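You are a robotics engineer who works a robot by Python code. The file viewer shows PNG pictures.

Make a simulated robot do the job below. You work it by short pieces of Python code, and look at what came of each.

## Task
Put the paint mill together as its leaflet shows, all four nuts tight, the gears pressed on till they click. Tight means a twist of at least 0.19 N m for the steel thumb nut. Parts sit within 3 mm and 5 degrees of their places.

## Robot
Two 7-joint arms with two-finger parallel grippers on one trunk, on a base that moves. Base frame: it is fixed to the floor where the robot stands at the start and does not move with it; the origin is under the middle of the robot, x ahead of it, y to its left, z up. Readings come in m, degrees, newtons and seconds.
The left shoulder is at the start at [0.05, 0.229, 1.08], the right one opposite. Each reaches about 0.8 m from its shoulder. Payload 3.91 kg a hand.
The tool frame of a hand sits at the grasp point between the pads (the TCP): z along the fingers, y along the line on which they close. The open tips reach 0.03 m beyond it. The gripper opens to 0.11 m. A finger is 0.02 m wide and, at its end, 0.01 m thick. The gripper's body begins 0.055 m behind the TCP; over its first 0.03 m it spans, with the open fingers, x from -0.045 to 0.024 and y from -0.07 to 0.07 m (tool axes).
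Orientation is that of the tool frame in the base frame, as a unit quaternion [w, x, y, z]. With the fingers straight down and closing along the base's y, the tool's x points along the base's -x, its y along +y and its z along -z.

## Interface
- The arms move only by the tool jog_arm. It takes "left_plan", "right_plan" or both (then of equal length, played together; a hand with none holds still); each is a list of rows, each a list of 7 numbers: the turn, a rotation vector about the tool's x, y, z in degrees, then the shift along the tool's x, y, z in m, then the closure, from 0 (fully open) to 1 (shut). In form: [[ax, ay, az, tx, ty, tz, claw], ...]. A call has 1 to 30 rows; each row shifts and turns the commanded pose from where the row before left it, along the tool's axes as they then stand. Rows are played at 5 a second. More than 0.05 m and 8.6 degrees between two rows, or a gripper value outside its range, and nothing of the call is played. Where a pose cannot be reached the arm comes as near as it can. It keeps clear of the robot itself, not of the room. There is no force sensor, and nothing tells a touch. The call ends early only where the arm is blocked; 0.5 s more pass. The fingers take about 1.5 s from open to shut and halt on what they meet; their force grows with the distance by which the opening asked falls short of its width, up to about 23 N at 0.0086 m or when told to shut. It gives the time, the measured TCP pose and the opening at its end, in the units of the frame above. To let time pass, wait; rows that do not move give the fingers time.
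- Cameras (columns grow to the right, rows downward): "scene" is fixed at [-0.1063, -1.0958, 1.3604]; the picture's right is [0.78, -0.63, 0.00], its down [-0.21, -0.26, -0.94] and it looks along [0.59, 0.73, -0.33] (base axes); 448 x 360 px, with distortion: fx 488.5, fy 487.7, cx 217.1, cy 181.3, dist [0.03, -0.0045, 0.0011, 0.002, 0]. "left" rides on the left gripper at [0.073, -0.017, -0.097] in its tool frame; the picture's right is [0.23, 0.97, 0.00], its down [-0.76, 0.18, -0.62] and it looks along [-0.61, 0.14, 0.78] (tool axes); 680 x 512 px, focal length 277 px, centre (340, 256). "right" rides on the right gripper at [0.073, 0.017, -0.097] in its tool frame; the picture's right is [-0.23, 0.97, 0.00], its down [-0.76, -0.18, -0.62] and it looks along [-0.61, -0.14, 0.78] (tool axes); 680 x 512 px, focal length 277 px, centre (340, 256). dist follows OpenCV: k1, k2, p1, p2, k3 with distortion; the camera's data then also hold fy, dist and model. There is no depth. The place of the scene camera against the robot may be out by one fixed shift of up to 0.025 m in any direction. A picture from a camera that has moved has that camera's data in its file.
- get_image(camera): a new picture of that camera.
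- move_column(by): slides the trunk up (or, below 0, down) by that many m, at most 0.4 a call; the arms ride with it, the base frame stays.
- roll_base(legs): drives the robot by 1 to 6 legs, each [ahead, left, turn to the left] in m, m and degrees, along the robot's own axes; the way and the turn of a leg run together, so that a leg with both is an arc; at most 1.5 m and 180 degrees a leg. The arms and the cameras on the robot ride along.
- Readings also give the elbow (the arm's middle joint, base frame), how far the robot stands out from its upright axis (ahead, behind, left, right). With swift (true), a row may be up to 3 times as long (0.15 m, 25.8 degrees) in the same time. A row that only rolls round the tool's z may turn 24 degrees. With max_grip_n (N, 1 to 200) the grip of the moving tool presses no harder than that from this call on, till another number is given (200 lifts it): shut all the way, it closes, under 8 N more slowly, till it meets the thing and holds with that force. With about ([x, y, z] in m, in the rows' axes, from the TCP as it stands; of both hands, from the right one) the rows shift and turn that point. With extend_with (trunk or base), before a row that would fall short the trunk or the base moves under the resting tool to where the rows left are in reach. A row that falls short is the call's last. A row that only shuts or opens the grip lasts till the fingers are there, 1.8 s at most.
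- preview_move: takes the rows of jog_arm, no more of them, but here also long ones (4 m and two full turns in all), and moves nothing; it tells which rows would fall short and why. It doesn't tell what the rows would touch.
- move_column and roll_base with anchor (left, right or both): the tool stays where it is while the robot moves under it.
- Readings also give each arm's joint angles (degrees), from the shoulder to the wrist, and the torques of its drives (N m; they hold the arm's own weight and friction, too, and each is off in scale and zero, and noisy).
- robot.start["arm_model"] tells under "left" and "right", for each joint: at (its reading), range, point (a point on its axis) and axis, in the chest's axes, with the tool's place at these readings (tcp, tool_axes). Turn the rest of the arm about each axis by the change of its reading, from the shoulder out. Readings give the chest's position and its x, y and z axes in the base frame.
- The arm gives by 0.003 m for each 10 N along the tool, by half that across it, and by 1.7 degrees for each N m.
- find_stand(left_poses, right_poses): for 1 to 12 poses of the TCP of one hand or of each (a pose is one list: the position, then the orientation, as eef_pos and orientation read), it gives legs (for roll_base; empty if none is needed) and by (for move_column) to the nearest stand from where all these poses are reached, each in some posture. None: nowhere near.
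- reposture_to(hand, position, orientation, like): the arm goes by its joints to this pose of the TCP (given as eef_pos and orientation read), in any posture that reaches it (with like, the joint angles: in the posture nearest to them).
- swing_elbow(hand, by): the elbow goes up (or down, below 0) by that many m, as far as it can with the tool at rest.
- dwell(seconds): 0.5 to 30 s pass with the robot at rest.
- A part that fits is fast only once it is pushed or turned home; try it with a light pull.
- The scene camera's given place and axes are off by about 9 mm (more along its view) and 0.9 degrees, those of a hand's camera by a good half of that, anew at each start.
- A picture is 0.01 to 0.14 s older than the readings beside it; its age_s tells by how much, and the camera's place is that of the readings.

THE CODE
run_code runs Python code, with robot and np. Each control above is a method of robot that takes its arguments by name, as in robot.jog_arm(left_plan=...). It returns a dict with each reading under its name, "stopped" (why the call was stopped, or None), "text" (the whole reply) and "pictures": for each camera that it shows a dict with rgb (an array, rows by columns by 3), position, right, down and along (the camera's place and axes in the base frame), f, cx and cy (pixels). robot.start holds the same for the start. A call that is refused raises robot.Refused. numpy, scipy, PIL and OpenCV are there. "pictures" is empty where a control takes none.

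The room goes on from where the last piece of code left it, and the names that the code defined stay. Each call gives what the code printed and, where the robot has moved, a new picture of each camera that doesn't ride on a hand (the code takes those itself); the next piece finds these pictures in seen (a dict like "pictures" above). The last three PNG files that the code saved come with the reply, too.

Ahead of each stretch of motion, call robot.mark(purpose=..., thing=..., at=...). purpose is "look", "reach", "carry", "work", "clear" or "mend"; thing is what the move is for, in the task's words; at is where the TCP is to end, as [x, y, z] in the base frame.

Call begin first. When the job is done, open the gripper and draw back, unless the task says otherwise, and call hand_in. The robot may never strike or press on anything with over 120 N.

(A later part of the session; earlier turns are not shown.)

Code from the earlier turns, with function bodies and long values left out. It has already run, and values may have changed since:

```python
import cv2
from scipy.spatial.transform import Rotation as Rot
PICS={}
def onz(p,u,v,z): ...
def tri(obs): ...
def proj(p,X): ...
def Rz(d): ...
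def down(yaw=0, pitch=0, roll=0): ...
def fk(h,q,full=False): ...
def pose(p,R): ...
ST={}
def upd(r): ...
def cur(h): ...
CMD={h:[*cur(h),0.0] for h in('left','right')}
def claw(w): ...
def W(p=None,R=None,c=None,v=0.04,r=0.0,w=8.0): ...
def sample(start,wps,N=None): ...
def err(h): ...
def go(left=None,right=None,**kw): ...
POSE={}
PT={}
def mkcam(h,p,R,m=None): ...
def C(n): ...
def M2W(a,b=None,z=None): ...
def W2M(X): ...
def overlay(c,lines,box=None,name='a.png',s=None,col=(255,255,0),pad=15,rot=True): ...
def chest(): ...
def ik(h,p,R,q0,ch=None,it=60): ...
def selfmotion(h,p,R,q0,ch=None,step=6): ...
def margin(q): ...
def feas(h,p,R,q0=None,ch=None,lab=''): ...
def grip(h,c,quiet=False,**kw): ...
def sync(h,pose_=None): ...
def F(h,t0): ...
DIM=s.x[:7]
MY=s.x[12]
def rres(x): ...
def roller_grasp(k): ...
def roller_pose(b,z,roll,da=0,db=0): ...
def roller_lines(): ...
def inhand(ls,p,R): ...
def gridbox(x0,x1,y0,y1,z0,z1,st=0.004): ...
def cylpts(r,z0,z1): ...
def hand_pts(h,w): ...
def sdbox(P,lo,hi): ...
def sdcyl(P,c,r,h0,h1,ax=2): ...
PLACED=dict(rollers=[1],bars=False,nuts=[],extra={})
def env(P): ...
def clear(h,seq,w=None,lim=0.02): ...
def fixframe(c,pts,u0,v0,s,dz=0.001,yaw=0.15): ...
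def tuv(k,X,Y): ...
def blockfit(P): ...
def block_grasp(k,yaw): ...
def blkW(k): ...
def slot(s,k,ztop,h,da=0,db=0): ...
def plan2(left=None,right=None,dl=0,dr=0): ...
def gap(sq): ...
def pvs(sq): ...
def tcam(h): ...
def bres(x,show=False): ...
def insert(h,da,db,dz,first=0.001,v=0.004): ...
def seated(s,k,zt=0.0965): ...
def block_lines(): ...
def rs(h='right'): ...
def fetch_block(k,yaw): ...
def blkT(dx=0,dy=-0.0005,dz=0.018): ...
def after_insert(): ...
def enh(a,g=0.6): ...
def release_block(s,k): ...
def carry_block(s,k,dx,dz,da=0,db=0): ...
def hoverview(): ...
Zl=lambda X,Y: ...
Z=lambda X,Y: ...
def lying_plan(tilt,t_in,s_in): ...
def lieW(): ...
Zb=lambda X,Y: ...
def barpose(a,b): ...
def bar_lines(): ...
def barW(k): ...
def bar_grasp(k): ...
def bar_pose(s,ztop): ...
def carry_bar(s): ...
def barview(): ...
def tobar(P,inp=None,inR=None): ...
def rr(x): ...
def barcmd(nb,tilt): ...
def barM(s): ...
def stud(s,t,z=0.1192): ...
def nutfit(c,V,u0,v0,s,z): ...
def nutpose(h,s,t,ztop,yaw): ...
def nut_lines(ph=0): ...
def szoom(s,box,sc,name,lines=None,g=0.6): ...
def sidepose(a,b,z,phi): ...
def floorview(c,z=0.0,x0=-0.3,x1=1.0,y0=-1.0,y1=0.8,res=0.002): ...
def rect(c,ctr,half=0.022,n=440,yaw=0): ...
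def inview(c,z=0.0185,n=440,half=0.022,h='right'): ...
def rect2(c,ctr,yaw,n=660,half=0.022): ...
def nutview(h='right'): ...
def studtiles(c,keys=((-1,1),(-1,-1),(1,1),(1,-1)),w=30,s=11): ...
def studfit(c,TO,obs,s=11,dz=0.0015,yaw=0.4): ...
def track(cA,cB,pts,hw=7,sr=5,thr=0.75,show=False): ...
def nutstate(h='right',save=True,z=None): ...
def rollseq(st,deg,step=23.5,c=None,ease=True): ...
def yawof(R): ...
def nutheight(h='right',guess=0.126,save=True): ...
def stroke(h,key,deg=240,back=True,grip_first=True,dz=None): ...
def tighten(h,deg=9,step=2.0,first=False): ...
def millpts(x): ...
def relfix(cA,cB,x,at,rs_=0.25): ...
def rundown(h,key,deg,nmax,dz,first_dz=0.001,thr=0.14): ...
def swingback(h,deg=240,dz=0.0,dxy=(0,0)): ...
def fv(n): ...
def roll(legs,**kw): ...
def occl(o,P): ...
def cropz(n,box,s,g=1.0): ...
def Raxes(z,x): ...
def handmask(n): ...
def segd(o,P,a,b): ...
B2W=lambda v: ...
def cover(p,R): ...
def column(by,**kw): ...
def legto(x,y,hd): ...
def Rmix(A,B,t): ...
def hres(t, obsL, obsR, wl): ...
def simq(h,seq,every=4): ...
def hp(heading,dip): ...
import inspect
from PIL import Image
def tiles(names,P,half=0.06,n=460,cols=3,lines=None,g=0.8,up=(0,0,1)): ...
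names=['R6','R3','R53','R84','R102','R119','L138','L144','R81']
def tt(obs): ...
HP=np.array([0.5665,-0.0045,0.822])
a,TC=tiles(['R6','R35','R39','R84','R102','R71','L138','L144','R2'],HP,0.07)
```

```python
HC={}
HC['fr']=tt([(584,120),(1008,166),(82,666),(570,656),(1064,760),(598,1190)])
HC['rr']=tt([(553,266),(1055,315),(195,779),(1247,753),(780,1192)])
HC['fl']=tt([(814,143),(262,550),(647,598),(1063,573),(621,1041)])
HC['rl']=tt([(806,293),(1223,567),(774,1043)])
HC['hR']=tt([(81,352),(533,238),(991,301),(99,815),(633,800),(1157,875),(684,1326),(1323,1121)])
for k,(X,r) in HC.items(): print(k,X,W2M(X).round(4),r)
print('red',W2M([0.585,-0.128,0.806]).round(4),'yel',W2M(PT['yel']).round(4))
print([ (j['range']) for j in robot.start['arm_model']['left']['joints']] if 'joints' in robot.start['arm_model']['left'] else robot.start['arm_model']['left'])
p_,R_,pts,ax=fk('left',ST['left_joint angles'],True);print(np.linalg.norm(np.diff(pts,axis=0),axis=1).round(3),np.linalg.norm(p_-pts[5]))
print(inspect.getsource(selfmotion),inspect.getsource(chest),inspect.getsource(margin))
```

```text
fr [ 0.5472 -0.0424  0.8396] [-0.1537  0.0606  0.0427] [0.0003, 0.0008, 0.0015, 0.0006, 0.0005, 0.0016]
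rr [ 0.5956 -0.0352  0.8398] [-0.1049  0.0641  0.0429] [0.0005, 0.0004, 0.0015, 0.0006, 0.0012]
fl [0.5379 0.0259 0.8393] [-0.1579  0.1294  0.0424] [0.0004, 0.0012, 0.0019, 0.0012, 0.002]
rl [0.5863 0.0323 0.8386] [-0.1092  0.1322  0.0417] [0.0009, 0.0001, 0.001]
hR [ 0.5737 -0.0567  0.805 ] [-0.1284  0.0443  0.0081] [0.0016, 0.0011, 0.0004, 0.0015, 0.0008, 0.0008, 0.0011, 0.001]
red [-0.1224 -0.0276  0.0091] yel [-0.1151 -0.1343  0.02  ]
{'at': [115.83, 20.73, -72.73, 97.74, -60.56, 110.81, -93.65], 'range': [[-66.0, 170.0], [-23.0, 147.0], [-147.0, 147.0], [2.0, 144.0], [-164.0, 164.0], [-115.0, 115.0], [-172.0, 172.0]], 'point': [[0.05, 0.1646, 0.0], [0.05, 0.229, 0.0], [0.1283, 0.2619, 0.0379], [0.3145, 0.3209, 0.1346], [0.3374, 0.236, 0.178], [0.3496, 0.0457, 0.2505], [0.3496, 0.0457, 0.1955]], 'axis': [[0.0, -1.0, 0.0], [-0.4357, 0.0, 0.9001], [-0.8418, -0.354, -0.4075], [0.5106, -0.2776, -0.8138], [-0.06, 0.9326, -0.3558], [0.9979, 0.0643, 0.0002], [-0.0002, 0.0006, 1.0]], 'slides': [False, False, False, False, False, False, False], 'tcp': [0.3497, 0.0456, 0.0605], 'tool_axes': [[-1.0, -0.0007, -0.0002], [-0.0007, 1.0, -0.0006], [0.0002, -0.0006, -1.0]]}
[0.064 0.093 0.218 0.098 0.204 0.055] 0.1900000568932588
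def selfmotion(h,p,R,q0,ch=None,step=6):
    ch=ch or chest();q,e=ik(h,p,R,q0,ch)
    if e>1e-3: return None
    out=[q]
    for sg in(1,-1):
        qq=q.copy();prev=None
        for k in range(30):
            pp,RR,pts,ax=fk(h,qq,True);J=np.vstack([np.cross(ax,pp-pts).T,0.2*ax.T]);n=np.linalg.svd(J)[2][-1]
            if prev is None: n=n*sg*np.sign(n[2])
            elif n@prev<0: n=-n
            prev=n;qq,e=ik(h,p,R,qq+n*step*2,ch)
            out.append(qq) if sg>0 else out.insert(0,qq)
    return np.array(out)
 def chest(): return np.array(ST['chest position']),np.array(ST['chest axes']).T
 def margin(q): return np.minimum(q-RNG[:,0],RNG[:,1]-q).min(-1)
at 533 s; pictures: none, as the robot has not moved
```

```python
def chat(x,y,hd,z=1.08): return np.array([x,y,z]),Rz(hd)
RH=hp(MY+0.5,0);print(RH.round(3))
qL=np.array(ST['left_joint angles']);qR=np.array(ST['right_joint angles'])
def trystand(x,y,hd,z=1.08):
    ch=chat(x,y,hd,z);print('---',x,y,hd,z)
    feas('left',[0.585,-0.128,0.84],down(105),qL,ch,'L red pick')
    q=feas('left',M2W(-0.17,0.042,0.068),RH,[30,20,-40,120,0,20,0],ch,'L red pre')
    feas('left',M2W(-0.10,0.042,0.068),RH,q,ch,'L red in')
    feas('left',M2W(-0.10,-0.042,0.068),RH,q,ch,'L blue in')
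    feas('left',[0.553,0.264,0.84],down(150),qL,ch,'L blue pick')
    feas('right',[0.6,-0.234,0.84],down(130),qR,ch,'R yel pick')
    q=feas('right',M2W(-0.17,0.0,0.068),RH,[30,20,-40,120,0,20,0],ch,'R yel pre')
    feas('right',M2W(-0.10,0.0,0.068),RH,q,ch,'R yel in')
    feas('right',M2W(0,0.021,0.16),down(94),qR,ch,'R hop')
    feas('left',M2W(0,0.021,0.16),down(94),qL,ch,'L hop')
for st in[(0.16,-0.16,6),(0.10,-0.12,4),(0.06,-0.10,4)]: trystand(*st)
```

```text
[[ 0.     0.083  0.997]
 [ 0.    -0.997  0.083]
 [ 1.     0.    -0.   ]]
--- 0.16 -0.16 6 1.08
L red pick best margin 35 [  94.   12. -104.   93.  -87.   77.   -1.] elbow [0.49 0.15 1.1 ] share ok 0.25
L red pre best margin 17 [ -25.   -3.  -36.  127.  -76.  -31. -126.] elbow [0.07 0.03 0.79] share ok 0.31
L red in best margin 25 [  -4.    5.  -39.  119.  -64.  -44. -123.] elbow [0.18 0.09 0.77] share ok 0.39
L blue in best margin 34 [  29.   11.  -75.  108.  -56.  -80. -103.] elbow [0.33 0.13 0.81] share ok 0.38
L blue pick best margin 36 [  96.   70. -107.  102.  -90.   79.   -5.] elbow [0.28 0.37 1.09] share ok 0.34
R yel pick best margin 38 [  96.   34. -107.  106.  -89.   76.  127.] elbow [ 0.51 -0.51  1.1 ] share ok 0.23
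R yel pre best margin 28 [  18.   11.  -77.  116.  -67.  -85. -108.] elbow [ 0.34 -0.41  0.79] share ok 0.23
R yel in best margin 33 [  25.   10.  -71.  109.  -59.  -79. -106.] elbow [ 0.37 -0.41  0.8 ] share ok 0.38
R hop best margin 21 [ 98.  -2. -91.  51. -83.  94. 145.] elbow [ 0.53 -0.32  1.12] share ok 0.23
L hop best margin 30 [ 111.    7. -114.   63.  -62.   81.  -42.] elbow [0.48 0.12 1.18] share ok 0.21
--- 0.1 -0.12 4 1.08
L red pick best margin 27 [ 88.   4. -96.  73. -90.  83.  -9.] elbow [0.44 0.13 1.07] share ok 0.26
L red pre best margin 27 [  28.   20.  -76.  117.  -56.  -83. -102.] elbow [0.27 0.21 0.82] share ok 0.31
L red in best margin 38 [ 34.  19. -72. 106. -49. -76. -99.] elbow [0.3  0.21 0.84] share ok 0.34
L blue in best margin 28 [ 42.   5. -80.  94. -47. -83. -95.] elbow [0.34 0.13 0.85] share ok 0.31
L blue pick best margin 37 [  95.   61. -106.   93.  -88.   78.   -2.] elbow [0.28 0.38 1.09] share ok 0.33
R yel pick best margin 39 [  96.   33. -108.   92.  -85.   76.  112.] elbow [ 0.44 -0.48  1.1 ] share ok 0.23
R yel pre best margin 29 [  29.   19.  -77.  115.  -55.  -83. -102.] elbow [ 0.32 -0.42  0.82] share ok 0.34
R yel in best margin 39 [ 35.  17. -73. 105. -49. -75. -99.] elbow [ 0.35 -0.41  0.84] share ok 0.34
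R hop best margin 10 [ 98. -13. -94.  21. -82.  95. 123.] elbow [ 0.45 -0.24  1.12] share ok 0.26
L hop best margin 15 [ 97.  -8. -92.  28. -84.  95. -54.] elbow [0.44 0.07 1.12] share ok 0.26
--- 0.06 -0.1 4 1.08
L red pick best margin 19 [ 83.  -4. -88.  56. -97.  88. -19.] elbow [0.4  0.11 1.04] share ok 0.28
L red pre best margin 36 [  29.   14.  -71.  108.  -54.  -77. -103.] elbow [0.24 0.2  0.82] share ok 0.36
L red in best margin 37 [ 41.  14. -74.  97. -45. -74. -95.] elbow [0.29 0.2  0.85] share ok 0.33
L blue in best margin 24 [ 54.   1. -89.  83. -36. -84. -86.] elbow [0.35 0.13 0.9 ] share ok 0.3
L blue pick best margin 37 [  94.   52. -105.   84.  -86.   78.   -3.] elbow [0.28 0.38 1.09] share ok 0.33
R yel pick best margin 39 [  96.   32. -108.   82.  -83.   76.  103.] elbow [ 0.41 -0.45  1.1 ] share ok 0.23
R yel pre best margin 31 [ 39.  24. -81. 113. -47. -83. -95.] elbow [ 0.32 -0.42  0.85] share ok 0.36
R yel in best margin 43 [ 38.  20. -70. 101. -45. -69. -96.] elbow [ 0.32 -0.4   0.85] share ok 0.34
R hop OUT OF REACH
L hop OUT OF REACH
at 533 s; pictures: none, as the robot has not moved
```

```python
PLACED['nuts']=[(-1,1),(1,-1),(1,1),(-1,-1)]
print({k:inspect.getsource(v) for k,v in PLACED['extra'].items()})
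def hopd(P):
    Q=(P-np.array([0.5667,-0.0048,0]))@Rz(8.1)
    return np.minimum.reduce([sdbox(Q,[-.0245,-.0345,0.825],[.0245,.0345,0.840]),sdbox(Q,[-.019,-.034,0.80],[.019,.034,0.825]),sdbox(Q,[-.016,-.063,0.79],[.016,.063,0.806])])
PLACED['extra']={'hopper':hopd,'blue':lambda P:sdcyl(P,[0.553,0.264],0.027,0.79,0.818),'yel':lambda P:sdcyl(P,[0.600,-0.234],0.018,0.79,0.818)}
RED=np.array([0.5853,-0.1275,0.806])
off=Rz(14)@[-0.009,0,0]
st=(CMD['left'][0],CMD['left'][1],claw(0.036))
w1=[W(st[0]+[0,0,0.032],c=claw(0.04),v=0.02,r=0.012),W(RED+off+[0,0,0.135],down(95),claw(0.046),v=0.03,r=0.02),W(RED+off+[0,0,0.085],down(104),claw(0.046),v=0.02)]
s1=sample(st,w1);clear('left',s1)
s2=sample(s1[-1],[W(RED+off+[0,0,0.033],v=0.01)]);clear('left',s2)
simq('left',s1+s2,5)
# rail corners in the tool frame
t=mkcam('left',np.zeros(3),np.eye(3))
for uv in[(95,303),(555,368),(8,395),(602,452)]: print(onz(t,*uv,-0.055).round(4))
```

```text
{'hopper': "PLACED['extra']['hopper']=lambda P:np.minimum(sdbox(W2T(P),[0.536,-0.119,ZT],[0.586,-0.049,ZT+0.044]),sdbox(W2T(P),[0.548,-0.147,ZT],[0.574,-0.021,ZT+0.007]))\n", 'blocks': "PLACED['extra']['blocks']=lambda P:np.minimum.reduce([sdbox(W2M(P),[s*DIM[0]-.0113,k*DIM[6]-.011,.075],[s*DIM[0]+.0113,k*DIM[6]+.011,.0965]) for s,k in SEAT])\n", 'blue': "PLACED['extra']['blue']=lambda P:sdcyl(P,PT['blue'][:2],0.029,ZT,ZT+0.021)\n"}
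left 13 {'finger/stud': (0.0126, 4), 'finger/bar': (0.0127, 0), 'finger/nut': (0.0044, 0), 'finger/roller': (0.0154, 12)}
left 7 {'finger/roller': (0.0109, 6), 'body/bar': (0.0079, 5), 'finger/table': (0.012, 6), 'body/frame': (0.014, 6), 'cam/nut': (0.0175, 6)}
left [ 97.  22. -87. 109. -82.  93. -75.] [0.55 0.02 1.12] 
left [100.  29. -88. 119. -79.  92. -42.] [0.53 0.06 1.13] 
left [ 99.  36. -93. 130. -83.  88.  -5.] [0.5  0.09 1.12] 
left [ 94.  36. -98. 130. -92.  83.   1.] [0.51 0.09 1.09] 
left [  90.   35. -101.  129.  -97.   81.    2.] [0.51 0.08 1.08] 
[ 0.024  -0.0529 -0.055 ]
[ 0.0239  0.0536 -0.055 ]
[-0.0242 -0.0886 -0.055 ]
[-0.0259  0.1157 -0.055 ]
at 533 s; pictures: none, as the robot has not moved
```

```python
off=Rz(14)@[-0.003,0,0]
robot.mark(purpose='clear',thing='steel thumb nut',at=[0.658,-0.174,0.969])
grip('left',claw(0.036),quiet=True)
cN,_,_=rs('left')
robot.mark(purpose='reach',thing='red crank gear',at=list(map(float,RED+off+[0,0,0.033])))
p0=CMD['left'][0]
w1=[W(p0+[0,0,0.032],c=claw(0.04),v=0.02,r=0.012),W(RED+off+[0,0,0.135],down(95),claw(0.04),v=0.03,r=0.02),W(RED+off+[0,0,0.075],down(104),claw(0.04),v=0.02)]
go(left=w1)
c,p,R=rs('left');Image.fromarray(c['rgb']).resize((1360,1024),Image.BICUBIC).save('l.png');print(c['name'],p)
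```

```text
left t 537.5 n 13 pos [0.5833, -0.1283, 0.8806] err mm [ 0.9 -0.1 -0.4] deg [0.  0.  0.1] w 0.0405 q [94.5, 36.0, -96.1, 128.8, -89.3, 85.0, -0.1] tq [7.88, -1.24, 5.79, 0.38, -0.01, -0.11, -0.11]
L147 [ 0.5826 -0.1283  0.8808]
at 538 s; pictures: scene, l.png
```

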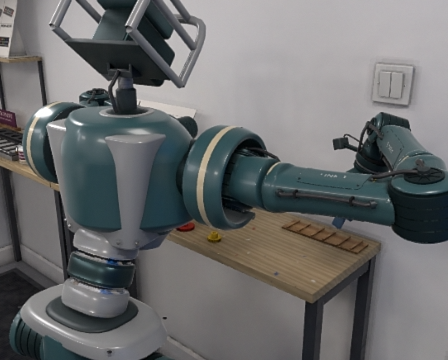

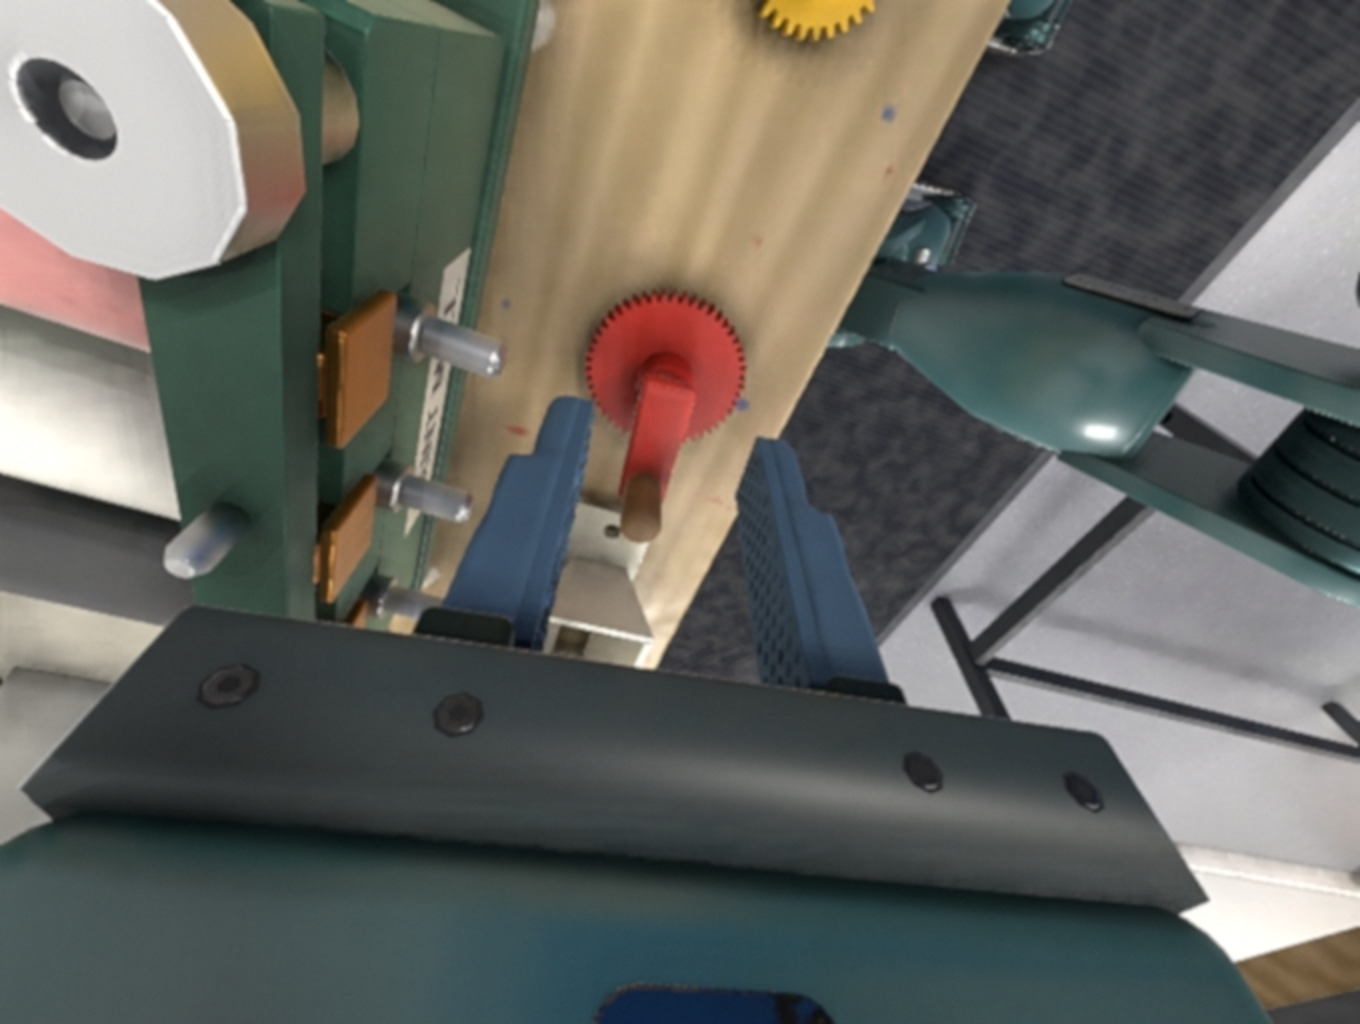

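```python
def circ(ctr,r,ax=(0,0,1),n=60):
    ax=np.array(ax,float);ax/=np.linalg.norm(ax);u=np.cross(ax,[0.3,0.5,0.8]);u/=np.linalg.norm(u);v=np.cross(ax,u);t=np.linspace(0,2*np.pi,n)
    return np.array(ctr)+r*(np.cos(t)[:,None]*u+np.sin(t)[:,None]*v)
def redlines(ctr,Rg):
    "ctr: centre of the disc's hub-side face; Rg: z along hub, x along arm"
    f=lambda P:np.array(P)@Rg.T+ctr
    L=[f(circ([0,0,0],0.026)),f(circ([0,0,0],0.009)),f([[-.008,-.007,.024],[.036,-.007,.024],[.036,.007,.024],[-.008,.007,.024],[-.008,-.007,.024]]),f(circ([0.03,0,0.046],0.006))]
    return L
a,TC=tiles([c['name'],'L144','L138'],RED+[0,0.005,0.01],0.04,n=460,lines=redlines(RED,Rz(104)))
b=np.hstack([rect(C(n),RED,0.035,460,14) for n in[c['name'],'L144','R81']])
for i in range(3): cv2.circle(b,(230+460*i,230),int(0.026/0.035*230),(0,255,255),1,cv2.LINE_AA)
Image.fromarray(np.vstack([a,b])).save('a.png')
```

```text
at 538 s; pictures: a.png
```

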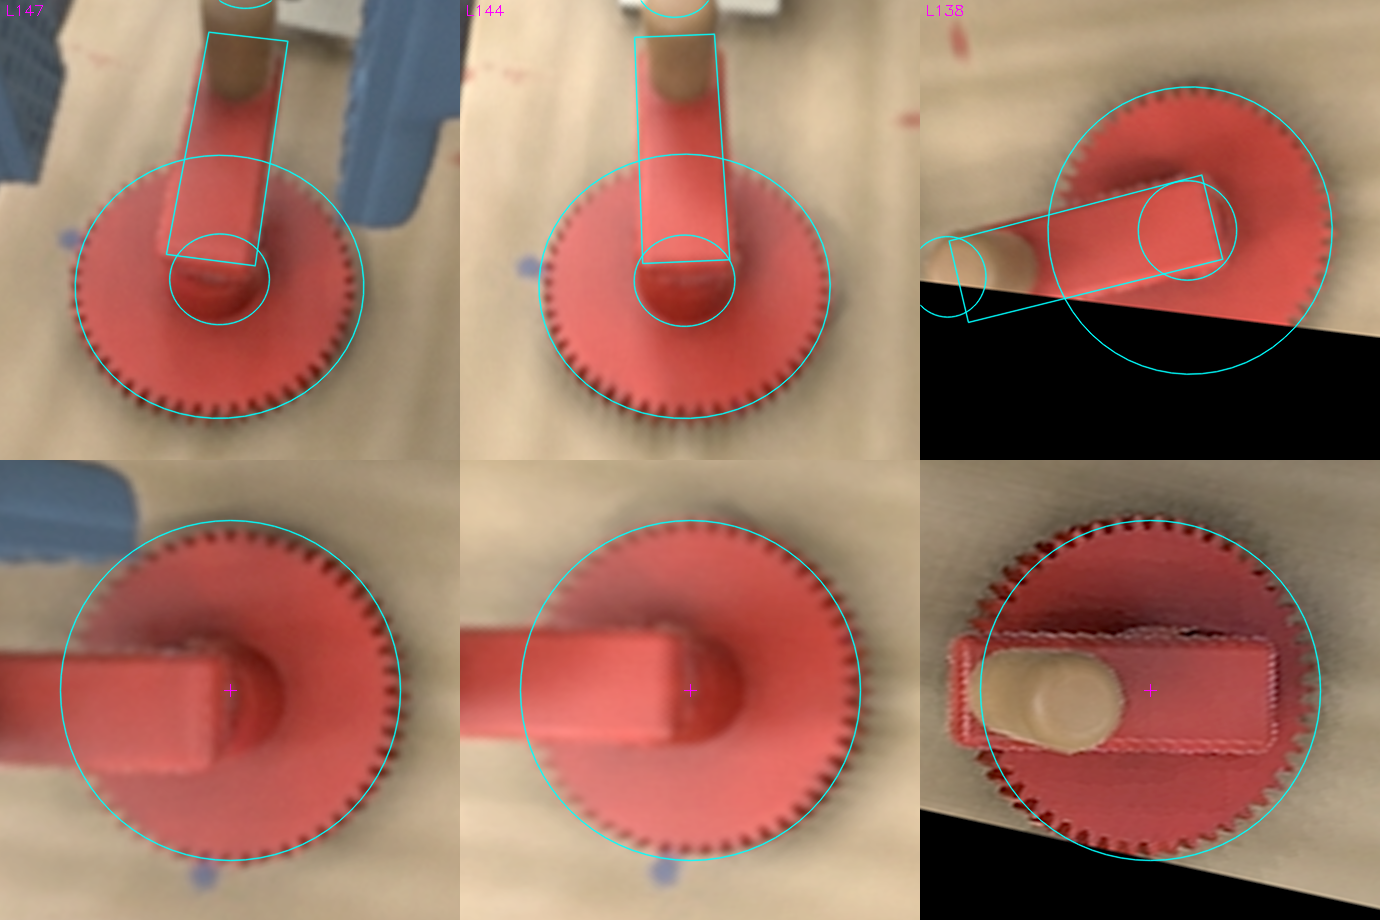

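```python
tq0=np.array(ST['left_joint torques'])
tgt=RED+Rz(14)@[-0.003,0,0];tgt[2]=0.8395
go(left=[W(tgt+[0,0,0.008],c=claw(0.034),v=0.012),W(tgt,v=0.005)])
print(F('left',tq0))
c,p,R=rs('left');Image.fromarray(c['rgb']).resize((1360,1024),Image.BICUBIC).save('l.png');print(c['name'],p)
Image.fromarray(np.hstack([inview(c,z,500,0.04,'left') for z in(0.032,0.008)])).save('a.png')
```

```text
left t 539.2 n 6 pos [0.5822, -0.1283, 0.8386] err mm [-0.2 -0.1 -0.9] deg [0.  0.  0.1] w 0.0341 q [90.5, 35.2, -101.2, 128.0, -96.4, 81.2, 0.5] tq [8.11, -1.08, 6.13, 1.04, 0.13, -0.04, -0.1]
(array([-1.8466,  0.4314,  2.069 ]), array([-0.0488, -0.1787,  0.0079]))
L148 [ 0.5823 -0.1278  0.8383]
at 539 s; pictures: scene, l.png, a.png
```

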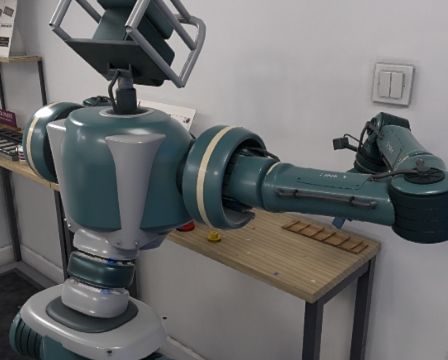

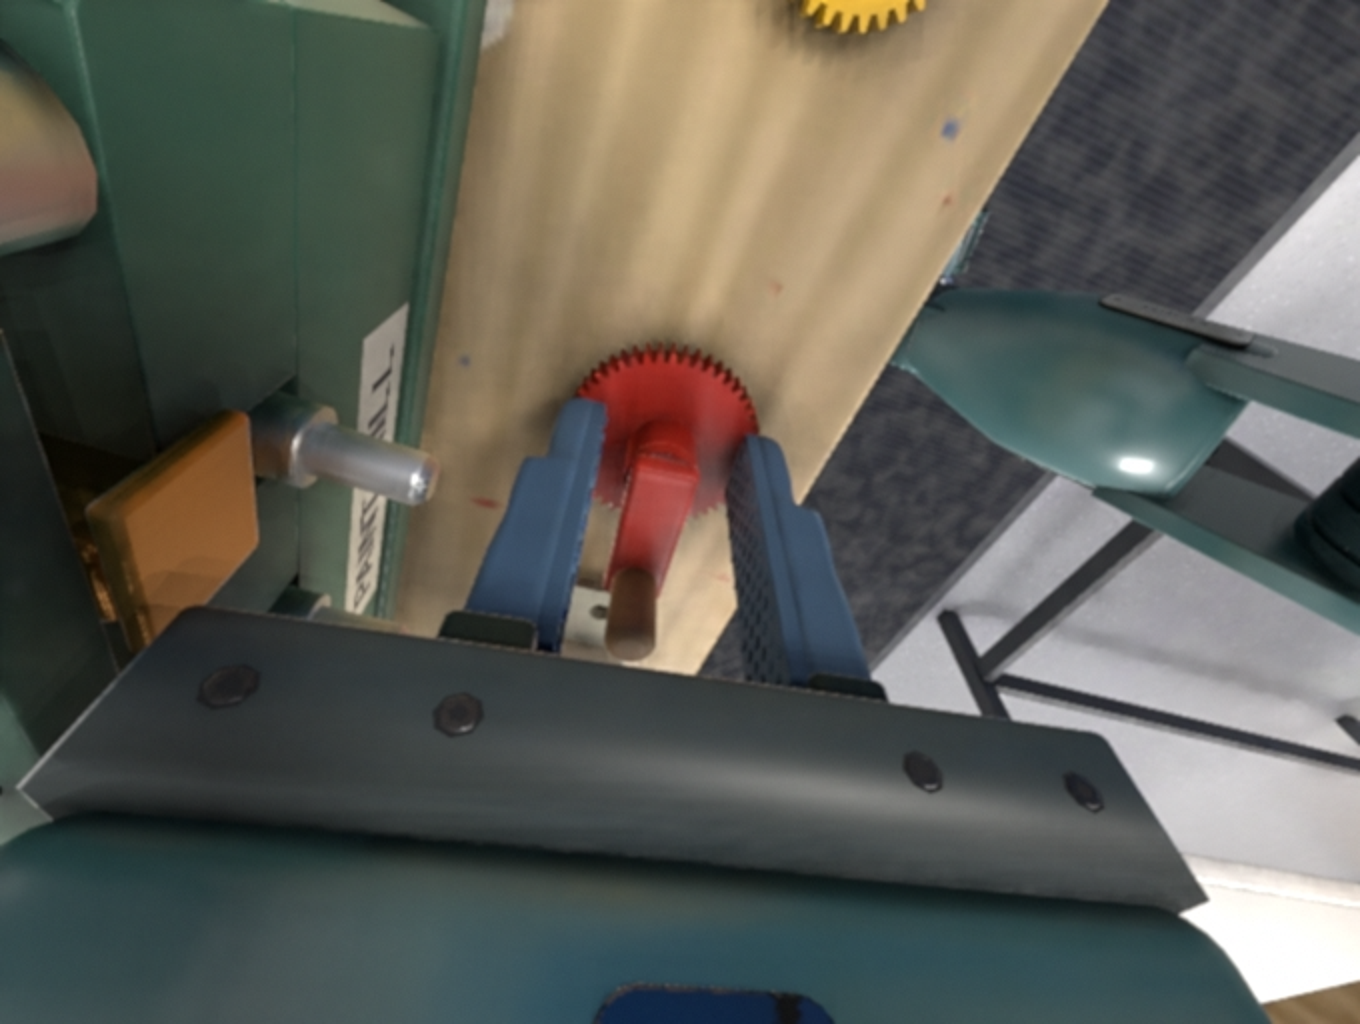

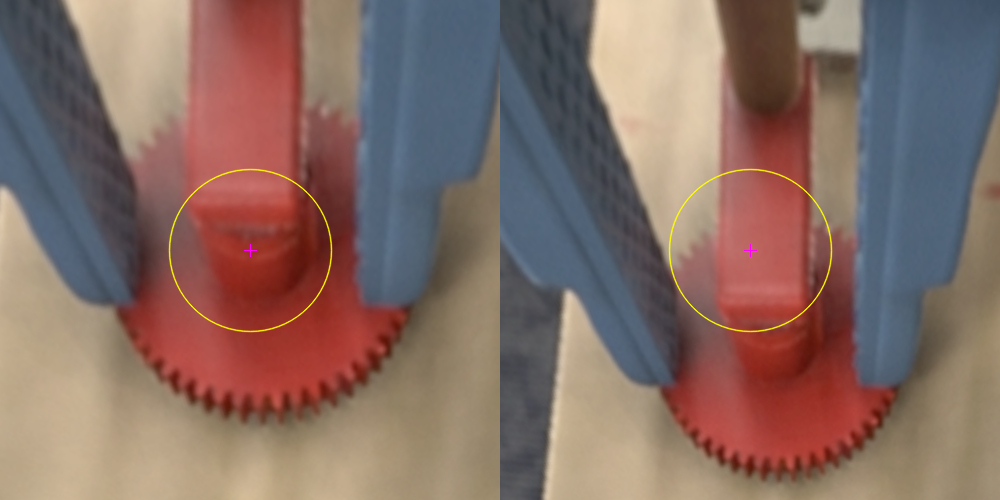

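```python
grip('left',1.0,max_grip_n=14)
c0,_,_=rs('left')
robot.mark(purpose='carry',thing='red crank gear',at=list(map(float,M2W(-0.103,0.0422,0.068))))
go(left=[W(CMD['left'][0]+[0,0,0.008],v=0.005),W(CMD['left'][0]+[-0.004,0,0.035],v=0.012)])
c,p,R=rs('left');print(c0['name'],c['name'])
Image.fromarray(np.hstack([inview(k,0.031,600,0.04,'left') for k in(c0,c)])).save('a.png')
```

```text
left t 540.4 n 1 pos [0.5822, -0.1283, 0.8386] err mm [-0.2 -0.1 -0.9] deg [0.  0.  0.1] w 0.0175 q [90.5, 35.2, -101.2, 128.0, -96.4, 81.2, 0.5] tq [8.45, -0.82, 6.19, 1.08, 0.05, -0.05, -0.11]
left t 541.7 n 5 pos [0.5778, -0.1275, 0.8742] err mm [-0.6  0.7 -0.3] deg [0.  0.  0.1] w 0.0175 q [94.1, 36.1, -97.3, 129.8, -90.6, 84.2, 0.8] tq [8.42, -1.55, 5.99, 0.01, 0.19, 0.0, -0.11]
L149 L150
at 542 s; pictures: scene, a.png
```

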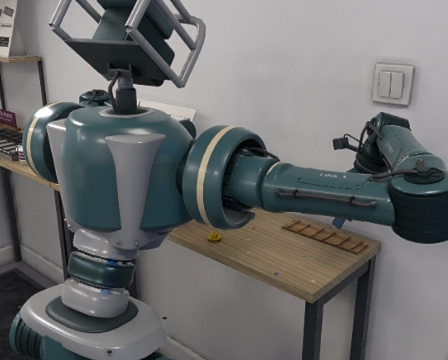

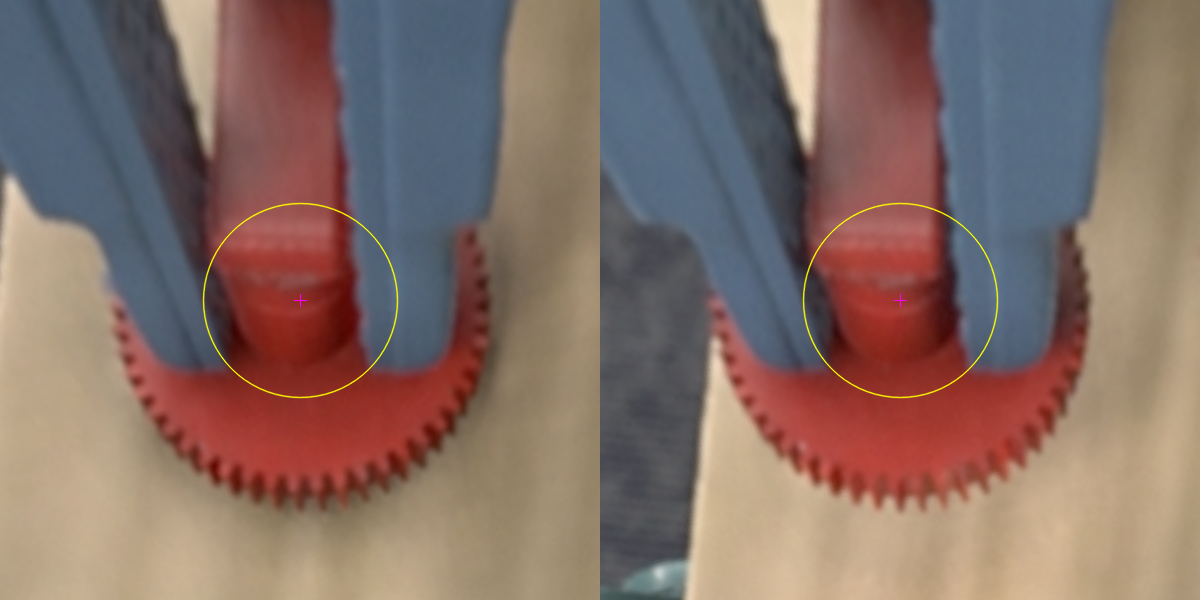

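```python
S3=(0.11,-0.125,4)
ch=chat(*S3)
def wfk(h,q,ch):
    p_,R_,pts,ax=fk(h,q,True);return ch[0]+ch[1]@p_,ch[1]@R_,ch[0]+pts@ch[1].T
qa,e=ik('left',CMD['left'][0]+[-0.01,0,0.05],CMD['left'][1],ST['left_joint angles']);print(qa.round(),wfk('left',qa,ch)[0].round(3))
for pe in[M2W(-0.165,0.042,0.10)]:
    S_=selfmotion('left',pe,RH,[34,19,-72,106,-49,-76,-99],ch);S_=(S_+180)%360-180
    for q in S_[::3]: print(q.round(),'m %.0f'%margin(q),wfk('left',q,ch)[2][3].round(2))
    S2_=S_.copy();S2_[:,4]=(S2_[:,4]+360)%360-180;S2_[:,5]*=-1;S2_[:,6]=(S2_[:,6]+360)%360-180
    print('flipped');
    for q in S2_[::2]:
        if margin(q)>0: print(q.round(),'m %.0f'%margin(q),wfk('left',q,ch)[2][3].round(2))
```

```text
[100.  37. -92. 131. -81.  88.   1.] [ 0.406 -0.005  0.926]
[-151.  -83. -106.  122.   66.  -51.   33.] m -85 [ 0.16 -0.2   1.1 ]
[-178.  -81. -130.  122.   65.  -55.   31.] m -112 [ 0.18 -0.2   1.11]
[ 156.  -75. -151.  122.   63.  -62.   27.] m -52 [ 0.21 -0.19  1.14]
[ 136.  -57. -158.  122.   56.  -79.   16.] m -34 [ 0.29 -0.15  1.18]
[ 123.  -37. -155.  122.   44.  -97.    2.] m -14 [ 0.37 -0.07  1.2 ]
[ 111.  -18. -147.  122.   29. -110.  -16.] m -0 [0.43 0.02 1.17]
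[  99.   -3. -138.  122.   10. -117.  -37.] m -2 [0.45 0.1  1.12]
[  86.   10. -126.  122.  -10. -117.  -58.] m -2 [0.45 0.16 1.05]
[  70.   18. -112.  122.  -27. -111.  -77.] m 4 [0.42 0.21 0.97]
[  50.   23.  -94.  122.  -42. -100.  -94.] m 15 [0.36 0.22 0.89]
[  30.   21.  -75.  122.  -53.  -86. -107.] m 22 [0.29 0.21 0.83]
[  11.   12.  -57.  122.  -61.  -68. -119.] m 22 [0.21 0.16 0.78]
[  -6.   -2.  -43.  122.  -67.  -48. -130.] m 21 [0.13 0.08 0.77]
[ -20.  -20.  -32.  122.  -67.  -27. -145.] m 3 [ 0.07 -0.01  0.8 ]
[ -28.  -33.  -27.  122.  -53.  -13. -168.] m -10 [ 0.05 -0.08  0.85]
[-31. -38. -25. 122. -30.  -9. 165.] m -15 [ 0.05 -0.1   0.87]
[-33. -42. -24. 122.  -6.  -7. 139.] m -19 [ 0.05 -0.11  0.88]
[-35. -45. -23. 122.  18.  -8. 112.] m -22 [ 0.05 -0.12  0.89]
[-38. -49. -23. 122.  42. -10.  86.] m -26 [ 0.05 -0.14  0.91]
[-44. -58. -22. 122.  62. -18.  60.] m -35 [ 0.07 -0.17  0.96]
[-62. -74. -28. 122.  68. -34.  44.] m -51 [ 0.11 -0.2   1.03]
flipped
[ 107.  -13. -144.  122. -157.  113.  157.] m 2 [0.44 0.05 1.15]
[  70.   18. -112.  122.  153.  111.  103.] m 4 [0.42 0.21 0.97]
[  57.   22. -100.  122.  143.  104.   91.] m 11 [0.38 0.22 0.92]
[ 44.  23. -88. 122. 134.  96.  82.] m 19 [0.34 0.22 0.87]
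[ 30.  21. -75. 122. 127.  86.  73.] m 22 [0.29 0.21 0.83]
[ 17.  16. -63. 122. 121.  74.  65.] m 22 [0.24 0.18 0.79]
[  5.   8. -52. 122. 117.  62.  58.] m 22 [0.18 0.14 0.77]
[ -6.  -2. -43. 122. 113.  48.  50.] m 21 [0.13 0.08 0.77]
[-16. -14. -35. 122. 112.  33.  41.] m 9 [0.08 0.02 0.79]
at 542 s; pictures: none, as the robot has not moved
```

```python
pe=M2W(-0.165,0.0422,0.095)
qb,e=ik('left',pe,RH,[35,21,-80,120,-50,-88,-103],ch);print(qb.round(),e)
seq=[]
for t in np.linspace(0,1,21):
    p_,R_,pts=wfk('left',qa+(qb-qa)*t,ch);seq.append((p_,R_,claw(0.018)))
    if round(t*20)%2==0: print(p_.round(3),R_[:,2].round(2),R_[:,0].round(2),pts[3].round(2))
clear('left',seq,lim=0.05)
go(left=[W(CMD['left'][0]+[-0.008,0,0.05],v=0.025)])
r=roll([legto(*S3)])
sync('left');sync('right');print(CMD['left'][0],CMD['right'][0],ST['chest position'])
```

```text
[  35.   22.  -80.  121.  -51.  -89. -103.] 1.553330235026387e-08
[ 0.406 -0.005  0.926] [ 0. -0. -1.] [ 0.02 -1.   -0.  ] [0.39 0.3  1.12]
[ 0.382 -0.073  0.915] [-0.15 -0.32 -0.93] [-0.12 -0.93  0.34] [0.4  0.29 1.09]
[ 0.364 -0.135  0.926] [-0.25 -0.61 -0.75] [-0.17 -0.73  0.66] [0.4  0.28 1.06]
[ 0.36  -0.184  0.954] [-0.28 -0.83 -0.48] [-0.15 -0.45  0.88] [0.4  0.28 1.03]
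[ 0.372 -0.216  0.988] [-0.2  -0.97 -0.17] [-0.12 -0.15  0.98] [0.4  0.27 1.  ]
[ 0.402 -0.228  1.017] [-0.01 -0.99  0.11] [-0.12  0.11  0.99] [0.39 0.26 0.97]
[ 0.444 -0.222  1.033] [ 0.24 -0.92  0.31] [-0.16  0.28  0.95] [0.38 0.25 0.94]
[ 0.488 -0.197  1.027] [ 0.53 -0.75  0.4 ] [-0.22  0.33  0.92] [0.37 0.24 0.91]
[ 0.525 -0.158  0.999] [ 0.78 -0.51  0.36] [-0.25  0.28  0.93] [0.35 0.23 0.89]
[ 0.544 -0.111  0.951] [ 0.95 -0.22  0.22] [-0.18  0.15  0.97] [0.33 0.23 0.86]
[ 0.537 -0.062  0.892] [1.   0.08 0.  ] [ 0. -0.  1.] [0.31 0.22 0.84]
Traceback (most recent call last):
  File "code48", line 34, in clear
    for k,P in hand_pts(h,w if w is not None else 0.11*(1-c)).items():
               ~~~~~~~~^^^^^^^^^^^^^^^^^^^^^^^^^^^^^^^^^^^^^^
  File "code48", line 12, in hand_pts
    wrist=np.vstack([cylpts(0.036,-0.16,-0.095),sp*0.058+[0,0,-0.19]]),cam=np.vstack([gridbox(0.062,0.102,sy*0.001,sy*0.04,-0.128,-0.088),gridbox(0.03,0.07,0,sy*0.018,-0.135,-0.11)]))
                     ~~~~~~^^^^^^^^^^^^^^^^^^^^
  File "code48", line 5, in cylpts
    def cylpts(r,z0,z1): return np.vstack([circ([0,0,z],r,2,24) for z in np.linspace(z0,z1,8)])
                                           ~~~~^^^^^^^^^^^^^^^^
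  File "code222", line 2, in circ
    ax=np.array(ax,float);ax/=np.linalg.norm(ax);u=np.cross(ax,[0.3,0.5,0.8]);u/=np.linalg.norm(u);v=np.cross(ax,u);t=np.linspace(0,2*np.pi,n)
                                                   ~~~~~~~~^^^^^^^^^^^^^^^^^^
ValueError: At least one array has zero dimension
at 542 s; pictures: none, as the robot has not moved
```

```python
def circ(ctr,r,ax=2,n=60):
    ax=np.eye(3)[ax] if np.isscalar(ax) else np.array(ax,float)
    ax=ax/np.linalg.norm(ax);u=np.cross(ax,[0.3,0.5,0.8]);u/=np.linalg.norm(u);v=np.cross(ax,u);t=np.linspace(0,2*np.pi,n)
    return np.array(ctr)+r*(np.cos(t)[:,None]*u+np.sin(t)[:,None]*v)
clear('left',seq,lim=0.05)
go(left=[W(CMD['left'][0]+[-0.008,0,0.05],v=0.025)])
r=roll([legto(*S3)])
sync('left');sync('right');print(CMD['left'][0],CMD['right'][0],ST['chest position'],ST['left_gripper_width'])
```

```text
left 21 {'finger/hopper': (0.0419, 20)}
left t 543.0 n 4 pos [0.5697, -0.1294, 0.9225] err mm [-0.7 -1.2 -2. ] deg [0.  0.  0.1] w 0.0175 q [100.2, 36.7, -92.3, 131.0, -81.3, 87.6, 1.2] tq [8.57, -1.75, 6.24, -1.03, 0.24, -0.01, -0.11]
None [ 0.1122 -0.1168  3.8   ] 
left (array([-2.6896, -4.9263, -2.1   ]), array([0.0805, 0.0816, 0.0104]))
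right (array([-0.1442, -1.4467,  0.7   ]), array([-0.1194,  0.3644,  0.22  ]))
[ 0.4104 -0.0031  0.9228] [ 0.4305 -0.4482  0.9607] [0.1118, -0.1207, 1.0766] 0.0175
at 546 s; pictures: scene
```

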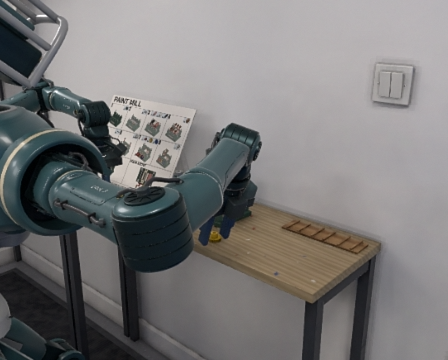

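```python
import types
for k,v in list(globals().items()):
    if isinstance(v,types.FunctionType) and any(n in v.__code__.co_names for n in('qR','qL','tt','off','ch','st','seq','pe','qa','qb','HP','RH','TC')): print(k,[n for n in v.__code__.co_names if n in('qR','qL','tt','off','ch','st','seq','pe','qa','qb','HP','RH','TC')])
def quat(R): 
    x,y,z,w=Rot.from_matrix(R).as_quat();return [float(w),float(x),float(y),float(z)]
def repost(h,p,R,like):
    r=upd(robot.reposture_to(hand=h,position=list(map(float,p)),orientation=quat(R),like=list(map(float,like))))
    CMD[h]=[np.array(p,float),R,CMD[h][2]];print(r['stopped'],r['text'].split('time_s')[0],r['time_s'],err(h),r[h+'_joint angles'],r[h+'_gripper_width'],r[h+'_elbow'],r['chest position'])
qb,e=ik('left',pe,RH,qb);print(qb.round())
try: repost('left',pe,RH,qb)
except robot.Refused as e: print('refused',e)
c,p,R=rs('left');Image.fromarray(c['rgb']).resize((1360,1024),Image.BICUBIC).save('l.png');print(c['name'],W2M(p))
```

```text
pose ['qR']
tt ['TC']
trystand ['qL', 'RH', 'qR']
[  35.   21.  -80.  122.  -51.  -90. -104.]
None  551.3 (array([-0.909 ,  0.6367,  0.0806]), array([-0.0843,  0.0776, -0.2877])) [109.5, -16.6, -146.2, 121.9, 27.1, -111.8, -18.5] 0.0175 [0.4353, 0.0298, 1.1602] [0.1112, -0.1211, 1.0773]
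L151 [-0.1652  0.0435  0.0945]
at 551 s; pictures: scene, l.png
```

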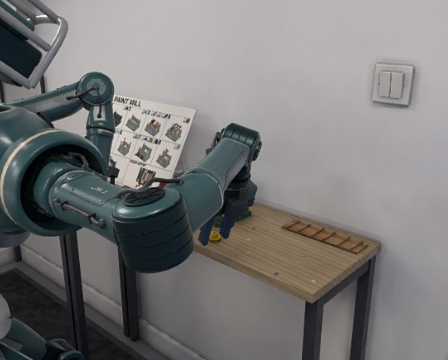

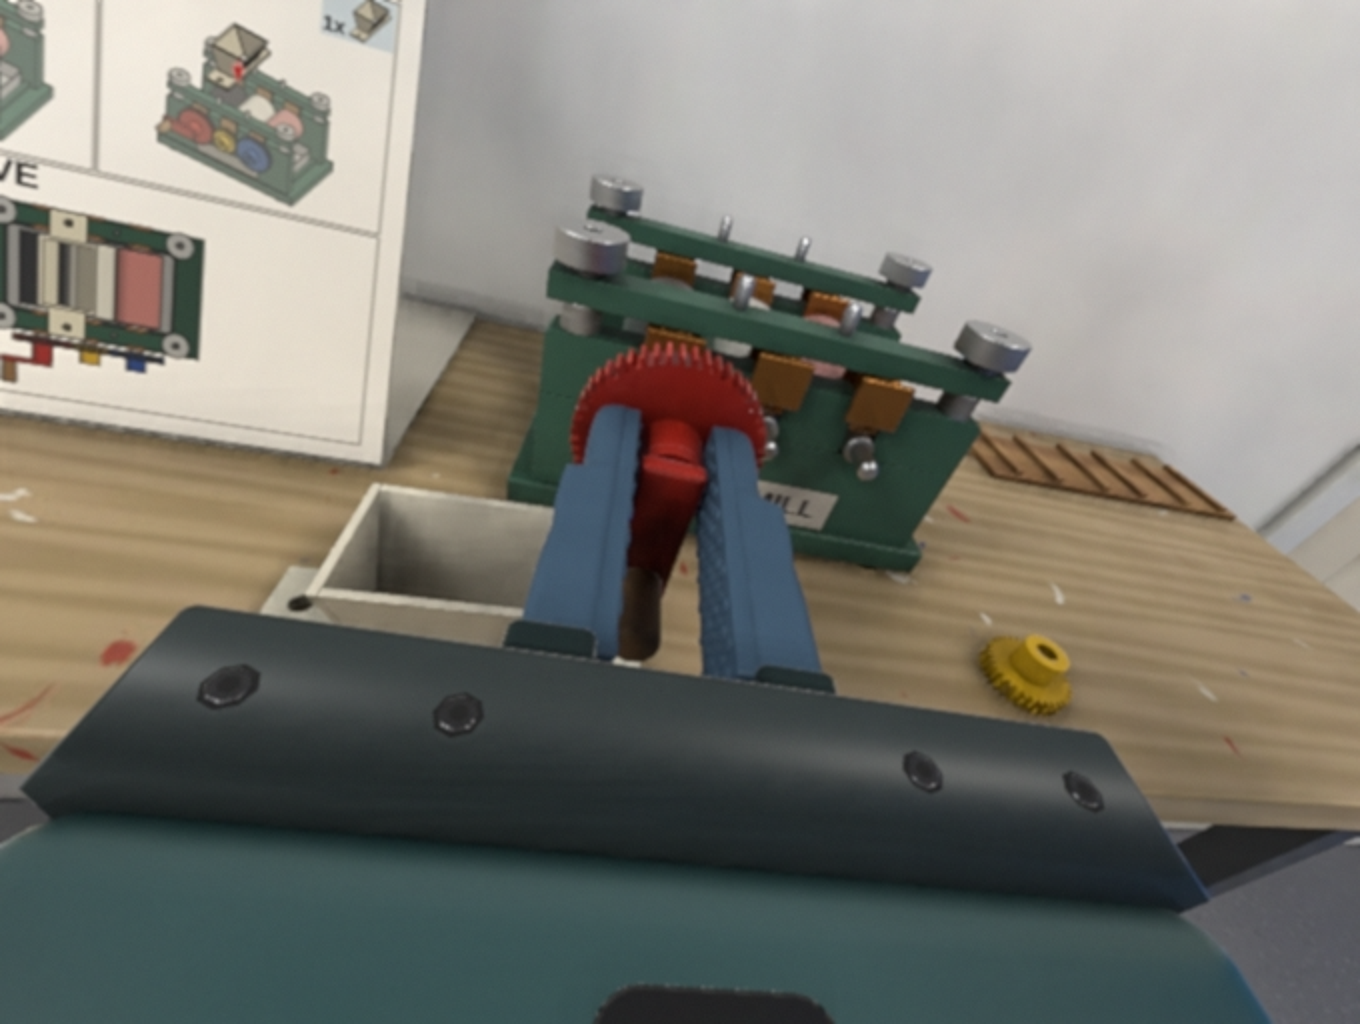

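```python
def qR(q): return Rot.from_quat([q[1],q[2],q[3],q[0]]).as_matrix()
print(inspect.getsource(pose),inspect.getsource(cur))
def shaftlines(k):
    b=k*DIM[6];return [M2W(circ([-0.081,b,0.068],0.003,0)),M2W(circ([-0.064,b,0.068],0.006,0)),M2W(circ([-0.064,b,0.068],0.004,0))]
def milllines():
    L=sum([shaftlines(k) for k in(-1,0,1)],[])
    for s in(-1,1):
        for t in(-1,1): L+=[M2W(circ([s*DIM[0],t*DIM[1],0.121],0.013)),M2W(circ([s*DIM[0],t*0.0211,0.119],0.003))]
    L+=[M2W(np.array([[-.060,-.089,.1068],[-.060,.089,.1068],[-.060,.089,.0963],[-.060,-.089,.0963],[-.060,-.089,.1068]]))]
    return L
overlay(c,milllines(),box=(250,70,540,300),name='a.png',rot=False)
Image.fromarray(np.hstack([inview(k,0.031,600,0.04,'left') for k in(C('L150'),c)])).save('b.png')
```

```text
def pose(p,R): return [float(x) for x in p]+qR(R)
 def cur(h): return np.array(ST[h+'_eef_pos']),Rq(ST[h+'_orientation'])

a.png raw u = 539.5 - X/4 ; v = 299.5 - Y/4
at 551 s; pictures: a.png, b.png
```

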